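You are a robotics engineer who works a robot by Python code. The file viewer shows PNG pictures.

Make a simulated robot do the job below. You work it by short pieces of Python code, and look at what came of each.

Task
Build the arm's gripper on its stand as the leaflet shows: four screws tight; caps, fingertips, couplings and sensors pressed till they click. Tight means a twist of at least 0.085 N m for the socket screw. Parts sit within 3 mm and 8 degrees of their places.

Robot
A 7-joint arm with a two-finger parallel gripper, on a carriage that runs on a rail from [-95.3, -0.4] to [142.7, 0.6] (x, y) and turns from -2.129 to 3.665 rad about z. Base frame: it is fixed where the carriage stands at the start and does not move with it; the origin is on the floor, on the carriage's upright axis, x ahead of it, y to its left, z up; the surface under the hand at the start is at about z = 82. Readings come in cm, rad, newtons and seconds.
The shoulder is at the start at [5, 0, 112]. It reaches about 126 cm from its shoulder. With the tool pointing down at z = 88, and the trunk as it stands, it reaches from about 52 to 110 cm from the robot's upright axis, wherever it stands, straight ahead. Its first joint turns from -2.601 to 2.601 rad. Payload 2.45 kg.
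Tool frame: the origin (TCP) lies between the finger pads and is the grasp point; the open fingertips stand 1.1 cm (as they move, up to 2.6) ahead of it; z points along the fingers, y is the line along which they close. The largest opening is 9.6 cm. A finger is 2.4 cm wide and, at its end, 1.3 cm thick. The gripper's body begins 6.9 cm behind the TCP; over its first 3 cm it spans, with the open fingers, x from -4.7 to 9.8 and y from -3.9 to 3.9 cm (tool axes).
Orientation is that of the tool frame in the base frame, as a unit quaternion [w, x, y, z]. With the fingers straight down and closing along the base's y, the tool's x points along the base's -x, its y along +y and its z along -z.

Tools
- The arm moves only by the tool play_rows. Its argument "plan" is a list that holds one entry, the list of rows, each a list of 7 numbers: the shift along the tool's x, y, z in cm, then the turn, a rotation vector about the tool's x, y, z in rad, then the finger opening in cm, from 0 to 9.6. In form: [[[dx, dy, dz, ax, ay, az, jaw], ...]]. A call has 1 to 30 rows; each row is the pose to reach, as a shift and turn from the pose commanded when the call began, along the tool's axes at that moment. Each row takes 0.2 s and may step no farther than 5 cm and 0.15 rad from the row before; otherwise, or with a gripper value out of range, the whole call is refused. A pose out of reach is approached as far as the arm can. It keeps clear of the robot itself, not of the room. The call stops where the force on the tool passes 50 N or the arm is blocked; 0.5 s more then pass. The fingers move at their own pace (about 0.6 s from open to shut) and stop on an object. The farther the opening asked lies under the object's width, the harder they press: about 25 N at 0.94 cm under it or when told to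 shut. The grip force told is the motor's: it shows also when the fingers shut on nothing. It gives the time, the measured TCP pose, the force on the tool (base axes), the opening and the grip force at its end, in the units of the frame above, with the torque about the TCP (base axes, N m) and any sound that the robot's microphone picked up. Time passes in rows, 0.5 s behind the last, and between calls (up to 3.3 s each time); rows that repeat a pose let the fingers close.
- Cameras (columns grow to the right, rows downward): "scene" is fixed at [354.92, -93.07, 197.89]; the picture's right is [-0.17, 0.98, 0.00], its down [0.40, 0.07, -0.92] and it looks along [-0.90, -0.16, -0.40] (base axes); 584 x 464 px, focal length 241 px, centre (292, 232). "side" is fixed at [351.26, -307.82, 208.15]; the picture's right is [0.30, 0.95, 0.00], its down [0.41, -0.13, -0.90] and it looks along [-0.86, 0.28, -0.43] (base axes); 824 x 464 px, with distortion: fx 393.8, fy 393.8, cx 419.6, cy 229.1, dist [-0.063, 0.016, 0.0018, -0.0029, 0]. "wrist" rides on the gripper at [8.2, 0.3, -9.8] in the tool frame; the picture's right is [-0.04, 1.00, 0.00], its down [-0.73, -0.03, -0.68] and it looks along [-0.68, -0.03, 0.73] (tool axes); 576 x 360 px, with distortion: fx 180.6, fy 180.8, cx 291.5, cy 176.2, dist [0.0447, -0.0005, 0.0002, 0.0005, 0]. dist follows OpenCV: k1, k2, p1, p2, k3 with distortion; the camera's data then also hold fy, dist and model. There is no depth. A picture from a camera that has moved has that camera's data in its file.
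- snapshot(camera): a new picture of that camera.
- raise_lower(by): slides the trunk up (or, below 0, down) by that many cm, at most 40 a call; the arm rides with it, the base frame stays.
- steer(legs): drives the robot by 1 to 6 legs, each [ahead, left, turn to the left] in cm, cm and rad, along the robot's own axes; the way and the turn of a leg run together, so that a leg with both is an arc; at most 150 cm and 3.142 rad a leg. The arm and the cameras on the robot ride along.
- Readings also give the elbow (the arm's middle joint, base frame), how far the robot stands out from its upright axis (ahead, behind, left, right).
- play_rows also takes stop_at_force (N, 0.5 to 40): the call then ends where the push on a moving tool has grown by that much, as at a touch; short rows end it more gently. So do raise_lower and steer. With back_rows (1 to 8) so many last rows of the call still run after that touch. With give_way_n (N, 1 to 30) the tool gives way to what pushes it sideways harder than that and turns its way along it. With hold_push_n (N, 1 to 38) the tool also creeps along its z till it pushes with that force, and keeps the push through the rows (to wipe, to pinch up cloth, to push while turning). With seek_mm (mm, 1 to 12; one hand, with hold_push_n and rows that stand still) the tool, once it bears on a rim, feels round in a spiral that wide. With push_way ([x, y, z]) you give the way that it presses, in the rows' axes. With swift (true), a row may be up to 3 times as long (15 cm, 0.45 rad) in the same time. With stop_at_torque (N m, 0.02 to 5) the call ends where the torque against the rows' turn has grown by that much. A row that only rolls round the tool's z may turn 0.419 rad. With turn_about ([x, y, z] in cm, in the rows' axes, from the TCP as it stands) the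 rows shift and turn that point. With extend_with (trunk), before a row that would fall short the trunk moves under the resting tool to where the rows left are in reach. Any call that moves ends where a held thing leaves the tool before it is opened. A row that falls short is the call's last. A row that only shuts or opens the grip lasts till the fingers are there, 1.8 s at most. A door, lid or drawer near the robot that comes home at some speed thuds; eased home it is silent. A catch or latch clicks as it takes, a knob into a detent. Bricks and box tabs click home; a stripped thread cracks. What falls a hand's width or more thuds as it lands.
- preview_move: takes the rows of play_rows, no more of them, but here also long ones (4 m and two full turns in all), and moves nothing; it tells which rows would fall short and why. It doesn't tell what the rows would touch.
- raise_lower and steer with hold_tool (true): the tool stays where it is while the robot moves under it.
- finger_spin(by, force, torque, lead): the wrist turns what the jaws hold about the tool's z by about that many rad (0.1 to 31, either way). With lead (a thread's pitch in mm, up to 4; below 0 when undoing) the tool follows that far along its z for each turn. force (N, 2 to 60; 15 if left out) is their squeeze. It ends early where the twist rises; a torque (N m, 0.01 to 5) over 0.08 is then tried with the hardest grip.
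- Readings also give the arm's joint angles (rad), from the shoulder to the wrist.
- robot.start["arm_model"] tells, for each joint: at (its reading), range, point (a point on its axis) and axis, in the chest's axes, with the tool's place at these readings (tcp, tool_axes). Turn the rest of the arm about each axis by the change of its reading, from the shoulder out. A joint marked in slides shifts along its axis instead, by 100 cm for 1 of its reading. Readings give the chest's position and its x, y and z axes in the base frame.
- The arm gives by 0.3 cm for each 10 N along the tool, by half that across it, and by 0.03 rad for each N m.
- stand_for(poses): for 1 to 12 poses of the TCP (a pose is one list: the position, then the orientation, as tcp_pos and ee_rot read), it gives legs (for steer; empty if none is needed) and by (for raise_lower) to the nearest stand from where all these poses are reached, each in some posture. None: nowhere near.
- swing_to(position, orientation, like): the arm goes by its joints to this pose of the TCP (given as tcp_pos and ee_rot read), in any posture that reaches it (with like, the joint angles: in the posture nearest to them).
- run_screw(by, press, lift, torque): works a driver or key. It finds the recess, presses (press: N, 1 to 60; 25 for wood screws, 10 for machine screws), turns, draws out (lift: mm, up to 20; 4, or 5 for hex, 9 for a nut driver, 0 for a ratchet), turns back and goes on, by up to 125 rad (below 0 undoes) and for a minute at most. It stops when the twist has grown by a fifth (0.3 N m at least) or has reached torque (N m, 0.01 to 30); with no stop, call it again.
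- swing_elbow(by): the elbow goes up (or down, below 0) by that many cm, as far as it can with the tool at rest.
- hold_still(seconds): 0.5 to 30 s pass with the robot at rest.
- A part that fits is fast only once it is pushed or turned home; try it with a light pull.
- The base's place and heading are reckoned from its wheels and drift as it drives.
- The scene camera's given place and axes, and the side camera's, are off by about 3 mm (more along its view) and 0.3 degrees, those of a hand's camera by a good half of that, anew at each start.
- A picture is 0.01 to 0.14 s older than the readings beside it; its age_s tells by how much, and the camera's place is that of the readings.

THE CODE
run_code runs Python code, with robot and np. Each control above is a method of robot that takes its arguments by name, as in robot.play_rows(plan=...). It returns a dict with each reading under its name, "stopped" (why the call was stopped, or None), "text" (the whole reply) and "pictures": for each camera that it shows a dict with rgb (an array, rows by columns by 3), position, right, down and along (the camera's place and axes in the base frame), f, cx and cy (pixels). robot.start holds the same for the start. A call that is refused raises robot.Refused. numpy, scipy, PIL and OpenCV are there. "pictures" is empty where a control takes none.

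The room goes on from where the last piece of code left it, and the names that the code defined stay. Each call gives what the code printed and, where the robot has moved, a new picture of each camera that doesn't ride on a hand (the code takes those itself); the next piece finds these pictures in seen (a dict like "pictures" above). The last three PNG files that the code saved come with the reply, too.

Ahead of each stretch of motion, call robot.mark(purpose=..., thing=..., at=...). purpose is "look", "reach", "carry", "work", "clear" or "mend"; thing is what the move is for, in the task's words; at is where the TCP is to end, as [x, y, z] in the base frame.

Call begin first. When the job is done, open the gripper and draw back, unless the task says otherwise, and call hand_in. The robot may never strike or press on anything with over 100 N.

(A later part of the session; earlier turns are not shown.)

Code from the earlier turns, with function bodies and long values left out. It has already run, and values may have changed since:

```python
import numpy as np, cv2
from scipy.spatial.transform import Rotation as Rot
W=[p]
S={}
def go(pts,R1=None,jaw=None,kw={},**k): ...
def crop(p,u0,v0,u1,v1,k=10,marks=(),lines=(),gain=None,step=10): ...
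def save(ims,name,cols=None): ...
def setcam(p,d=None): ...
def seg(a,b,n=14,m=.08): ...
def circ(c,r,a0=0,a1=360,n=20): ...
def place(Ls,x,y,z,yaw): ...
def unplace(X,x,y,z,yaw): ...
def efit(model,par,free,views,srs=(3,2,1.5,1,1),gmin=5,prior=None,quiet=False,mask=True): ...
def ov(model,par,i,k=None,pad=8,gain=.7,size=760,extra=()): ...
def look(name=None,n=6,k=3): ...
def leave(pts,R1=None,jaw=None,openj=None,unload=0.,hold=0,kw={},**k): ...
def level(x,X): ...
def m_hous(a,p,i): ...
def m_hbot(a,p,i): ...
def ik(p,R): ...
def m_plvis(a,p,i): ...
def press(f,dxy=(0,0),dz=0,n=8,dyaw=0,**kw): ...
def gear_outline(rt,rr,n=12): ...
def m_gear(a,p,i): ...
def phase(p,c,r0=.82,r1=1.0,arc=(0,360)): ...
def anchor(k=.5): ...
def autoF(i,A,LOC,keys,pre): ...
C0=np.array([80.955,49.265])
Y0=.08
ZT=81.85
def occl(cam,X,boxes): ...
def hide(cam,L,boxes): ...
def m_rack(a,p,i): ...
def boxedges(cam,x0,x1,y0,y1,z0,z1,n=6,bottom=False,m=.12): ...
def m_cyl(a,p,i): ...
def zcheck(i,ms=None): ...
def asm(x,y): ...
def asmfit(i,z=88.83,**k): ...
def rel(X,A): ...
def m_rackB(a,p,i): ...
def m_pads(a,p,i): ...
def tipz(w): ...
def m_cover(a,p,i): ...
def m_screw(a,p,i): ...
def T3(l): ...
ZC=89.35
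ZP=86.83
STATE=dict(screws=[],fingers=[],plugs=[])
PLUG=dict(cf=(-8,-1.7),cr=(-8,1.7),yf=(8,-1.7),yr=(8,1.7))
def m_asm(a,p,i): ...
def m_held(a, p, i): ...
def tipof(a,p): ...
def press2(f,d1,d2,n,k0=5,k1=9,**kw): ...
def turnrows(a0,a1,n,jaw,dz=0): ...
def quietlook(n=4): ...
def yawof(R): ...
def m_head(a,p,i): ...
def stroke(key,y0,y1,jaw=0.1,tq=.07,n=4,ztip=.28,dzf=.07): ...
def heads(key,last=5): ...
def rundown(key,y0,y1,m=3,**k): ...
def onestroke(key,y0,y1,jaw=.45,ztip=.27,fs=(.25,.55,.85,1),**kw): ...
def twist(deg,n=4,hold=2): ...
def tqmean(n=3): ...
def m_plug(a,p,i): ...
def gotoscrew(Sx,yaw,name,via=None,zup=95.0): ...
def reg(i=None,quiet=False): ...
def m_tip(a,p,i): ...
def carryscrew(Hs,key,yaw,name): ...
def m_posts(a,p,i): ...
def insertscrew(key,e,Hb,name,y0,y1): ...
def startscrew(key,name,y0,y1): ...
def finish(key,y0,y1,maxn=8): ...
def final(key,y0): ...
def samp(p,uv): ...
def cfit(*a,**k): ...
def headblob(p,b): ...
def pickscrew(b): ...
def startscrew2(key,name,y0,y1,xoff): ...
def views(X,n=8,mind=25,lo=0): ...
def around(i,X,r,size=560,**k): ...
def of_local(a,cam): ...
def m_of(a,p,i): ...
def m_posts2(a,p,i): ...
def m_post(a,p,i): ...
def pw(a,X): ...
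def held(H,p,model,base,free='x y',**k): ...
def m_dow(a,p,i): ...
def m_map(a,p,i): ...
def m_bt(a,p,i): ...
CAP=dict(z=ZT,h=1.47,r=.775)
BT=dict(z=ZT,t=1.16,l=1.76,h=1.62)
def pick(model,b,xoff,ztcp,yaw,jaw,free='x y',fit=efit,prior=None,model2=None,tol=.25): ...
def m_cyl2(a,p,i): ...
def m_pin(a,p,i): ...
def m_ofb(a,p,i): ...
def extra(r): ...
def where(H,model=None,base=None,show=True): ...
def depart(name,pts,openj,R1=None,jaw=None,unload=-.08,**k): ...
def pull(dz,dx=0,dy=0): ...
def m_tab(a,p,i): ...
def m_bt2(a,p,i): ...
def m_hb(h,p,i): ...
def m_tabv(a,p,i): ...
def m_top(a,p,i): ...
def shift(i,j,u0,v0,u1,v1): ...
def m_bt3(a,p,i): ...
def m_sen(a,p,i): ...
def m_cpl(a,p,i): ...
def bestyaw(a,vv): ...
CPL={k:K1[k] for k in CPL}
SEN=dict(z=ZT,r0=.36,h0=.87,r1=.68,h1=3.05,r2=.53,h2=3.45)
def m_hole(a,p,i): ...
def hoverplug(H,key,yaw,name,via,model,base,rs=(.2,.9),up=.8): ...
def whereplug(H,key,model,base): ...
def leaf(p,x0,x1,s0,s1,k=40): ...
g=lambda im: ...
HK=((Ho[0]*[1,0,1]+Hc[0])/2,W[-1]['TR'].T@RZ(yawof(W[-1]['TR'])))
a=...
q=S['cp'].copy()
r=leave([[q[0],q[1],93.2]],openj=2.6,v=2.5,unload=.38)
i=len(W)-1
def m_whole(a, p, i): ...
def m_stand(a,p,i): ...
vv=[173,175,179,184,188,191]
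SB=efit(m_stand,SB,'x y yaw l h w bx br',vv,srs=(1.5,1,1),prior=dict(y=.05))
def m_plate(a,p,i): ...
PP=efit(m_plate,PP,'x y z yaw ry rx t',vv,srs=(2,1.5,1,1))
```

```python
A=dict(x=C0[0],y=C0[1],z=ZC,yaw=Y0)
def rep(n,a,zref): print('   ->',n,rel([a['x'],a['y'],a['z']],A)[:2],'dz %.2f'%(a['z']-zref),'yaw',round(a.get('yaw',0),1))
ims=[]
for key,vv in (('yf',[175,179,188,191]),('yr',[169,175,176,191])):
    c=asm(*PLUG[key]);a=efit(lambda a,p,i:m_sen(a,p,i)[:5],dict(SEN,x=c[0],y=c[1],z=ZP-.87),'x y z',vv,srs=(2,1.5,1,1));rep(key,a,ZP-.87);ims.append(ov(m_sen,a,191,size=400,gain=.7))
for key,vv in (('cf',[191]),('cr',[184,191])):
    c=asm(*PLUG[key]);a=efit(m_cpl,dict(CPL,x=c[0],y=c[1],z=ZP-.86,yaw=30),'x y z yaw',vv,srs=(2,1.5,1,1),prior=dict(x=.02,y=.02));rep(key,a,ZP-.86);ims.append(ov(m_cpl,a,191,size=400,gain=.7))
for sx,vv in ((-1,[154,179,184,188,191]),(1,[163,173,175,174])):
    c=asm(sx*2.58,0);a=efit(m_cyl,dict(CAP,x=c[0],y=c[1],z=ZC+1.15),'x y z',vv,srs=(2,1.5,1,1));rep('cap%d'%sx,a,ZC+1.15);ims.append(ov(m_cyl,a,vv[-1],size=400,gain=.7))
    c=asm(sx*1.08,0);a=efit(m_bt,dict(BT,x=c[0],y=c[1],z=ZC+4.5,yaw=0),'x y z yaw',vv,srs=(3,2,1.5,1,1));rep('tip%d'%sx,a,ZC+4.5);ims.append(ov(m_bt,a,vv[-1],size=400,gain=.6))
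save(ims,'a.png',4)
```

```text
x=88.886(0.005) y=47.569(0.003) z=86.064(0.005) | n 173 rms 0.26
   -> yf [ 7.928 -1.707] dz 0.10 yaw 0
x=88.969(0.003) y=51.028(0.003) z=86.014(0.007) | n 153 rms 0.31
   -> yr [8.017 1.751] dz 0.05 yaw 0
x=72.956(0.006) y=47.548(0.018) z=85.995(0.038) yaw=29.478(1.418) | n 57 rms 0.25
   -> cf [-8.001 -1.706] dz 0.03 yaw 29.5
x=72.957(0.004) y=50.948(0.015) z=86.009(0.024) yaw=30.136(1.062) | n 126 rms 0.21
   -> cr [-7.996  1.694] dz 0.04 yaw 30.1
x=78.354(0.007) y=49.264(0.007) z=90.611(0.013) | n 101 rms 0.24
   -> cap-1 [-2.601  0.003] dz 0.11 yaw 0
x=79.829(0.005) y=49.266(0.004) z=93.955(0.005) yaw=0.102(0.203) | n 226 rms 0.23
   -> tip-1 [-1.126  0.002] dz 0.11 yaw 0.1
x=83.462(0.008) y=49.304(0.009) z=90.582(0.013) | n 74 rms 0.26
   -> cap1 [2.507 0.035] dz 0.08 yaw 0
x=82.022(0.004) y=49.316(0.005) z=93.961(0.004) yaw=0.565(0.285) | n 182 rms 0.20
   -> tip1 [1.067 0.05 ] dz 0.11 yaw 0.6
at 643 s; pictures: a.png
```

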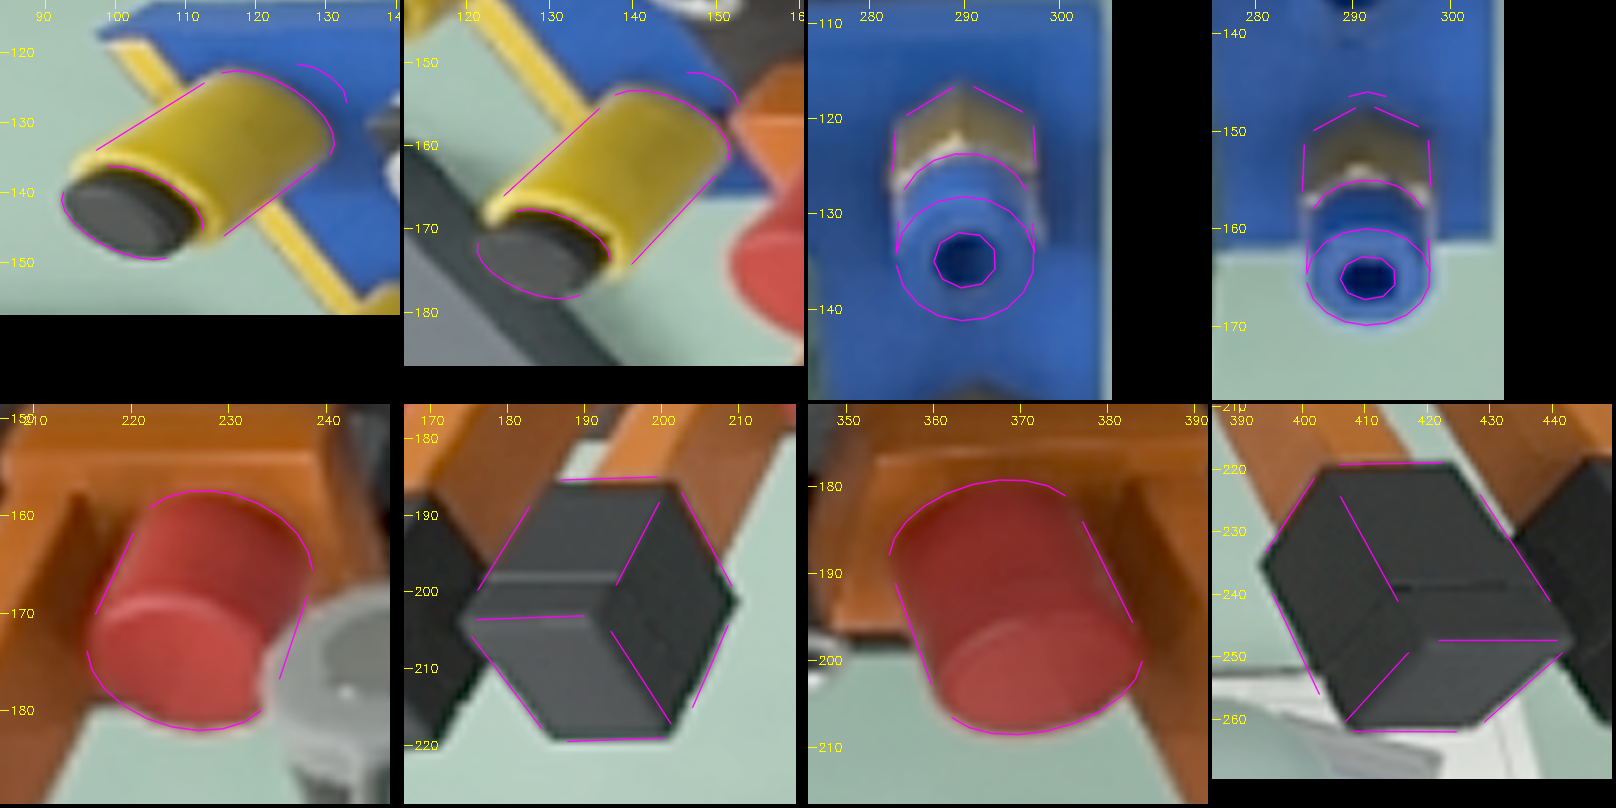

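```python
anchor(.5);q=S['cp'].copy()
robot.mark(purpose="clear",thing="gripper",at=[73,41,106])
r=go([[q[0],q[1]-1,99],[73,41,106]],jaw=7.0,js=(.35,1),rad=4)
p=look('w.png');print(extra(r))
```

```text
time_s: 644.8 | tcp_pos: [72.86, 41.15, 105.93] | ee_rot: [-0.001, -0.707, 0.707, 0.0] | force: [-0.5, -0.9, 0.0] | wrist_torque: [0.03, -0.01, 0.0] | gripper_width: 6.97 | grip_force: 0.1 | joint angles: [-0.817, 1.843, 0.061, 0.061, 0.0, -1.845, -0.747] | joints allow a turn about the tool's z of: [3.665, -2.269]
  meas-cmd [-0.14  0.15 -0.07] [ 0.0053 -0.0007  0.0001]
W 192 sd 3.61
  T [ 72.899  41.063 105.966] rot [-0.09  0.13 89.95] T-cmd [-0.101  0.063 -0.034]
[]
at 645 s; pictures: scene, side, w.png
```

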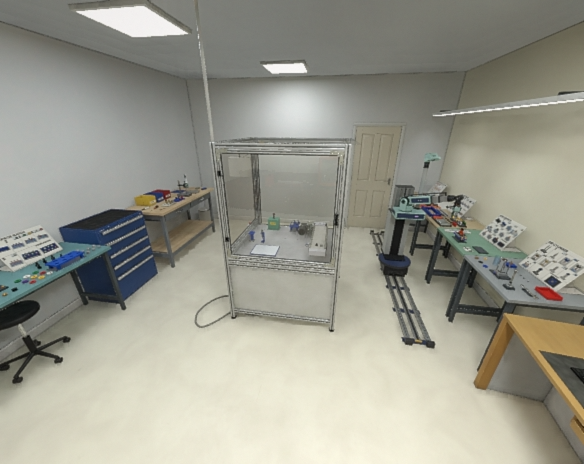

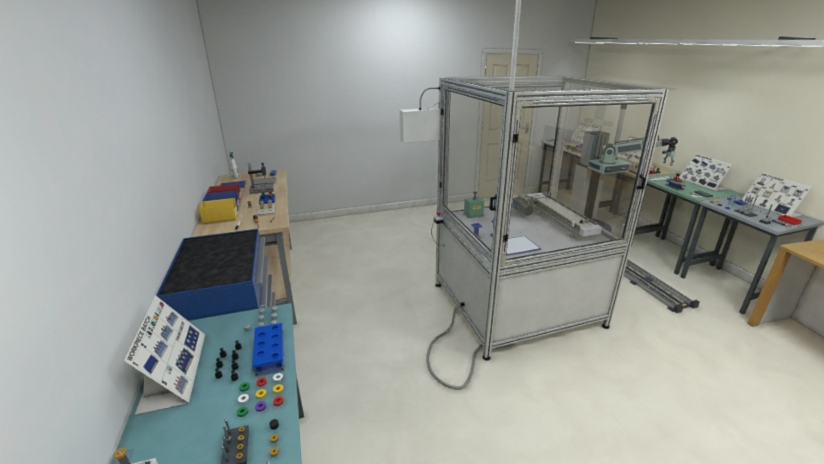

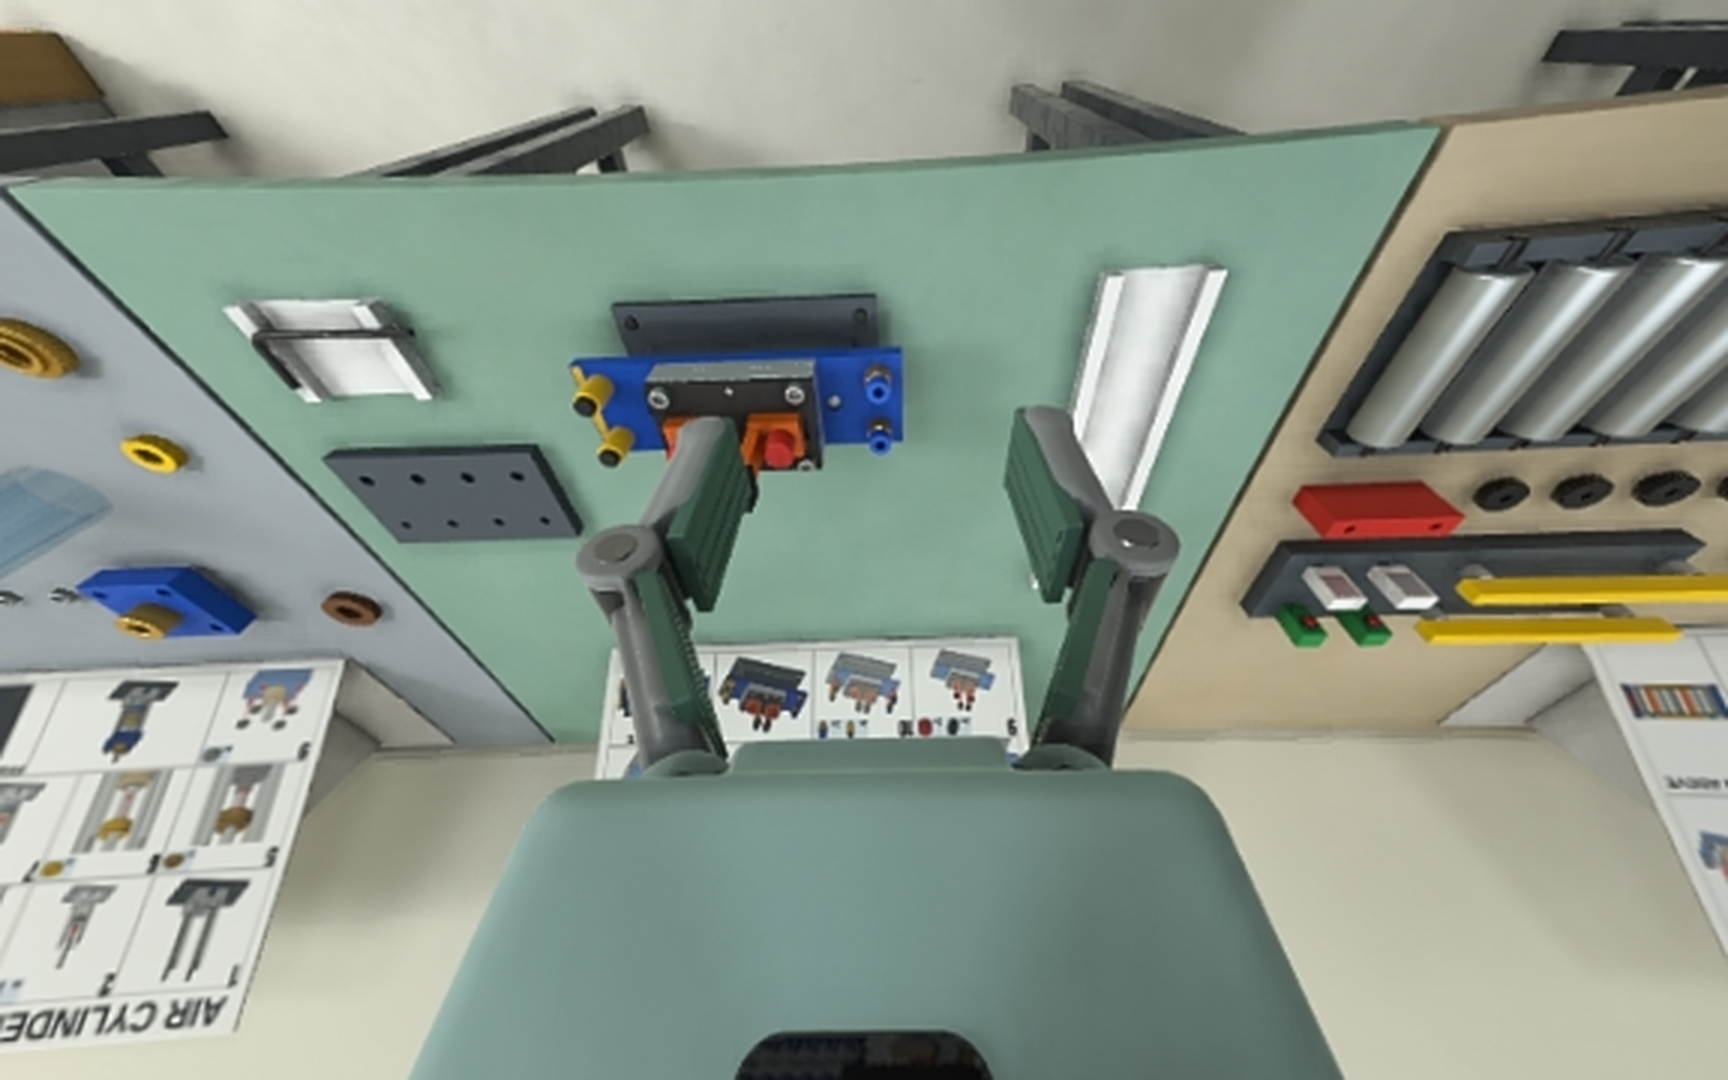

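Request:
hand_in()

```text
Handed in.
```

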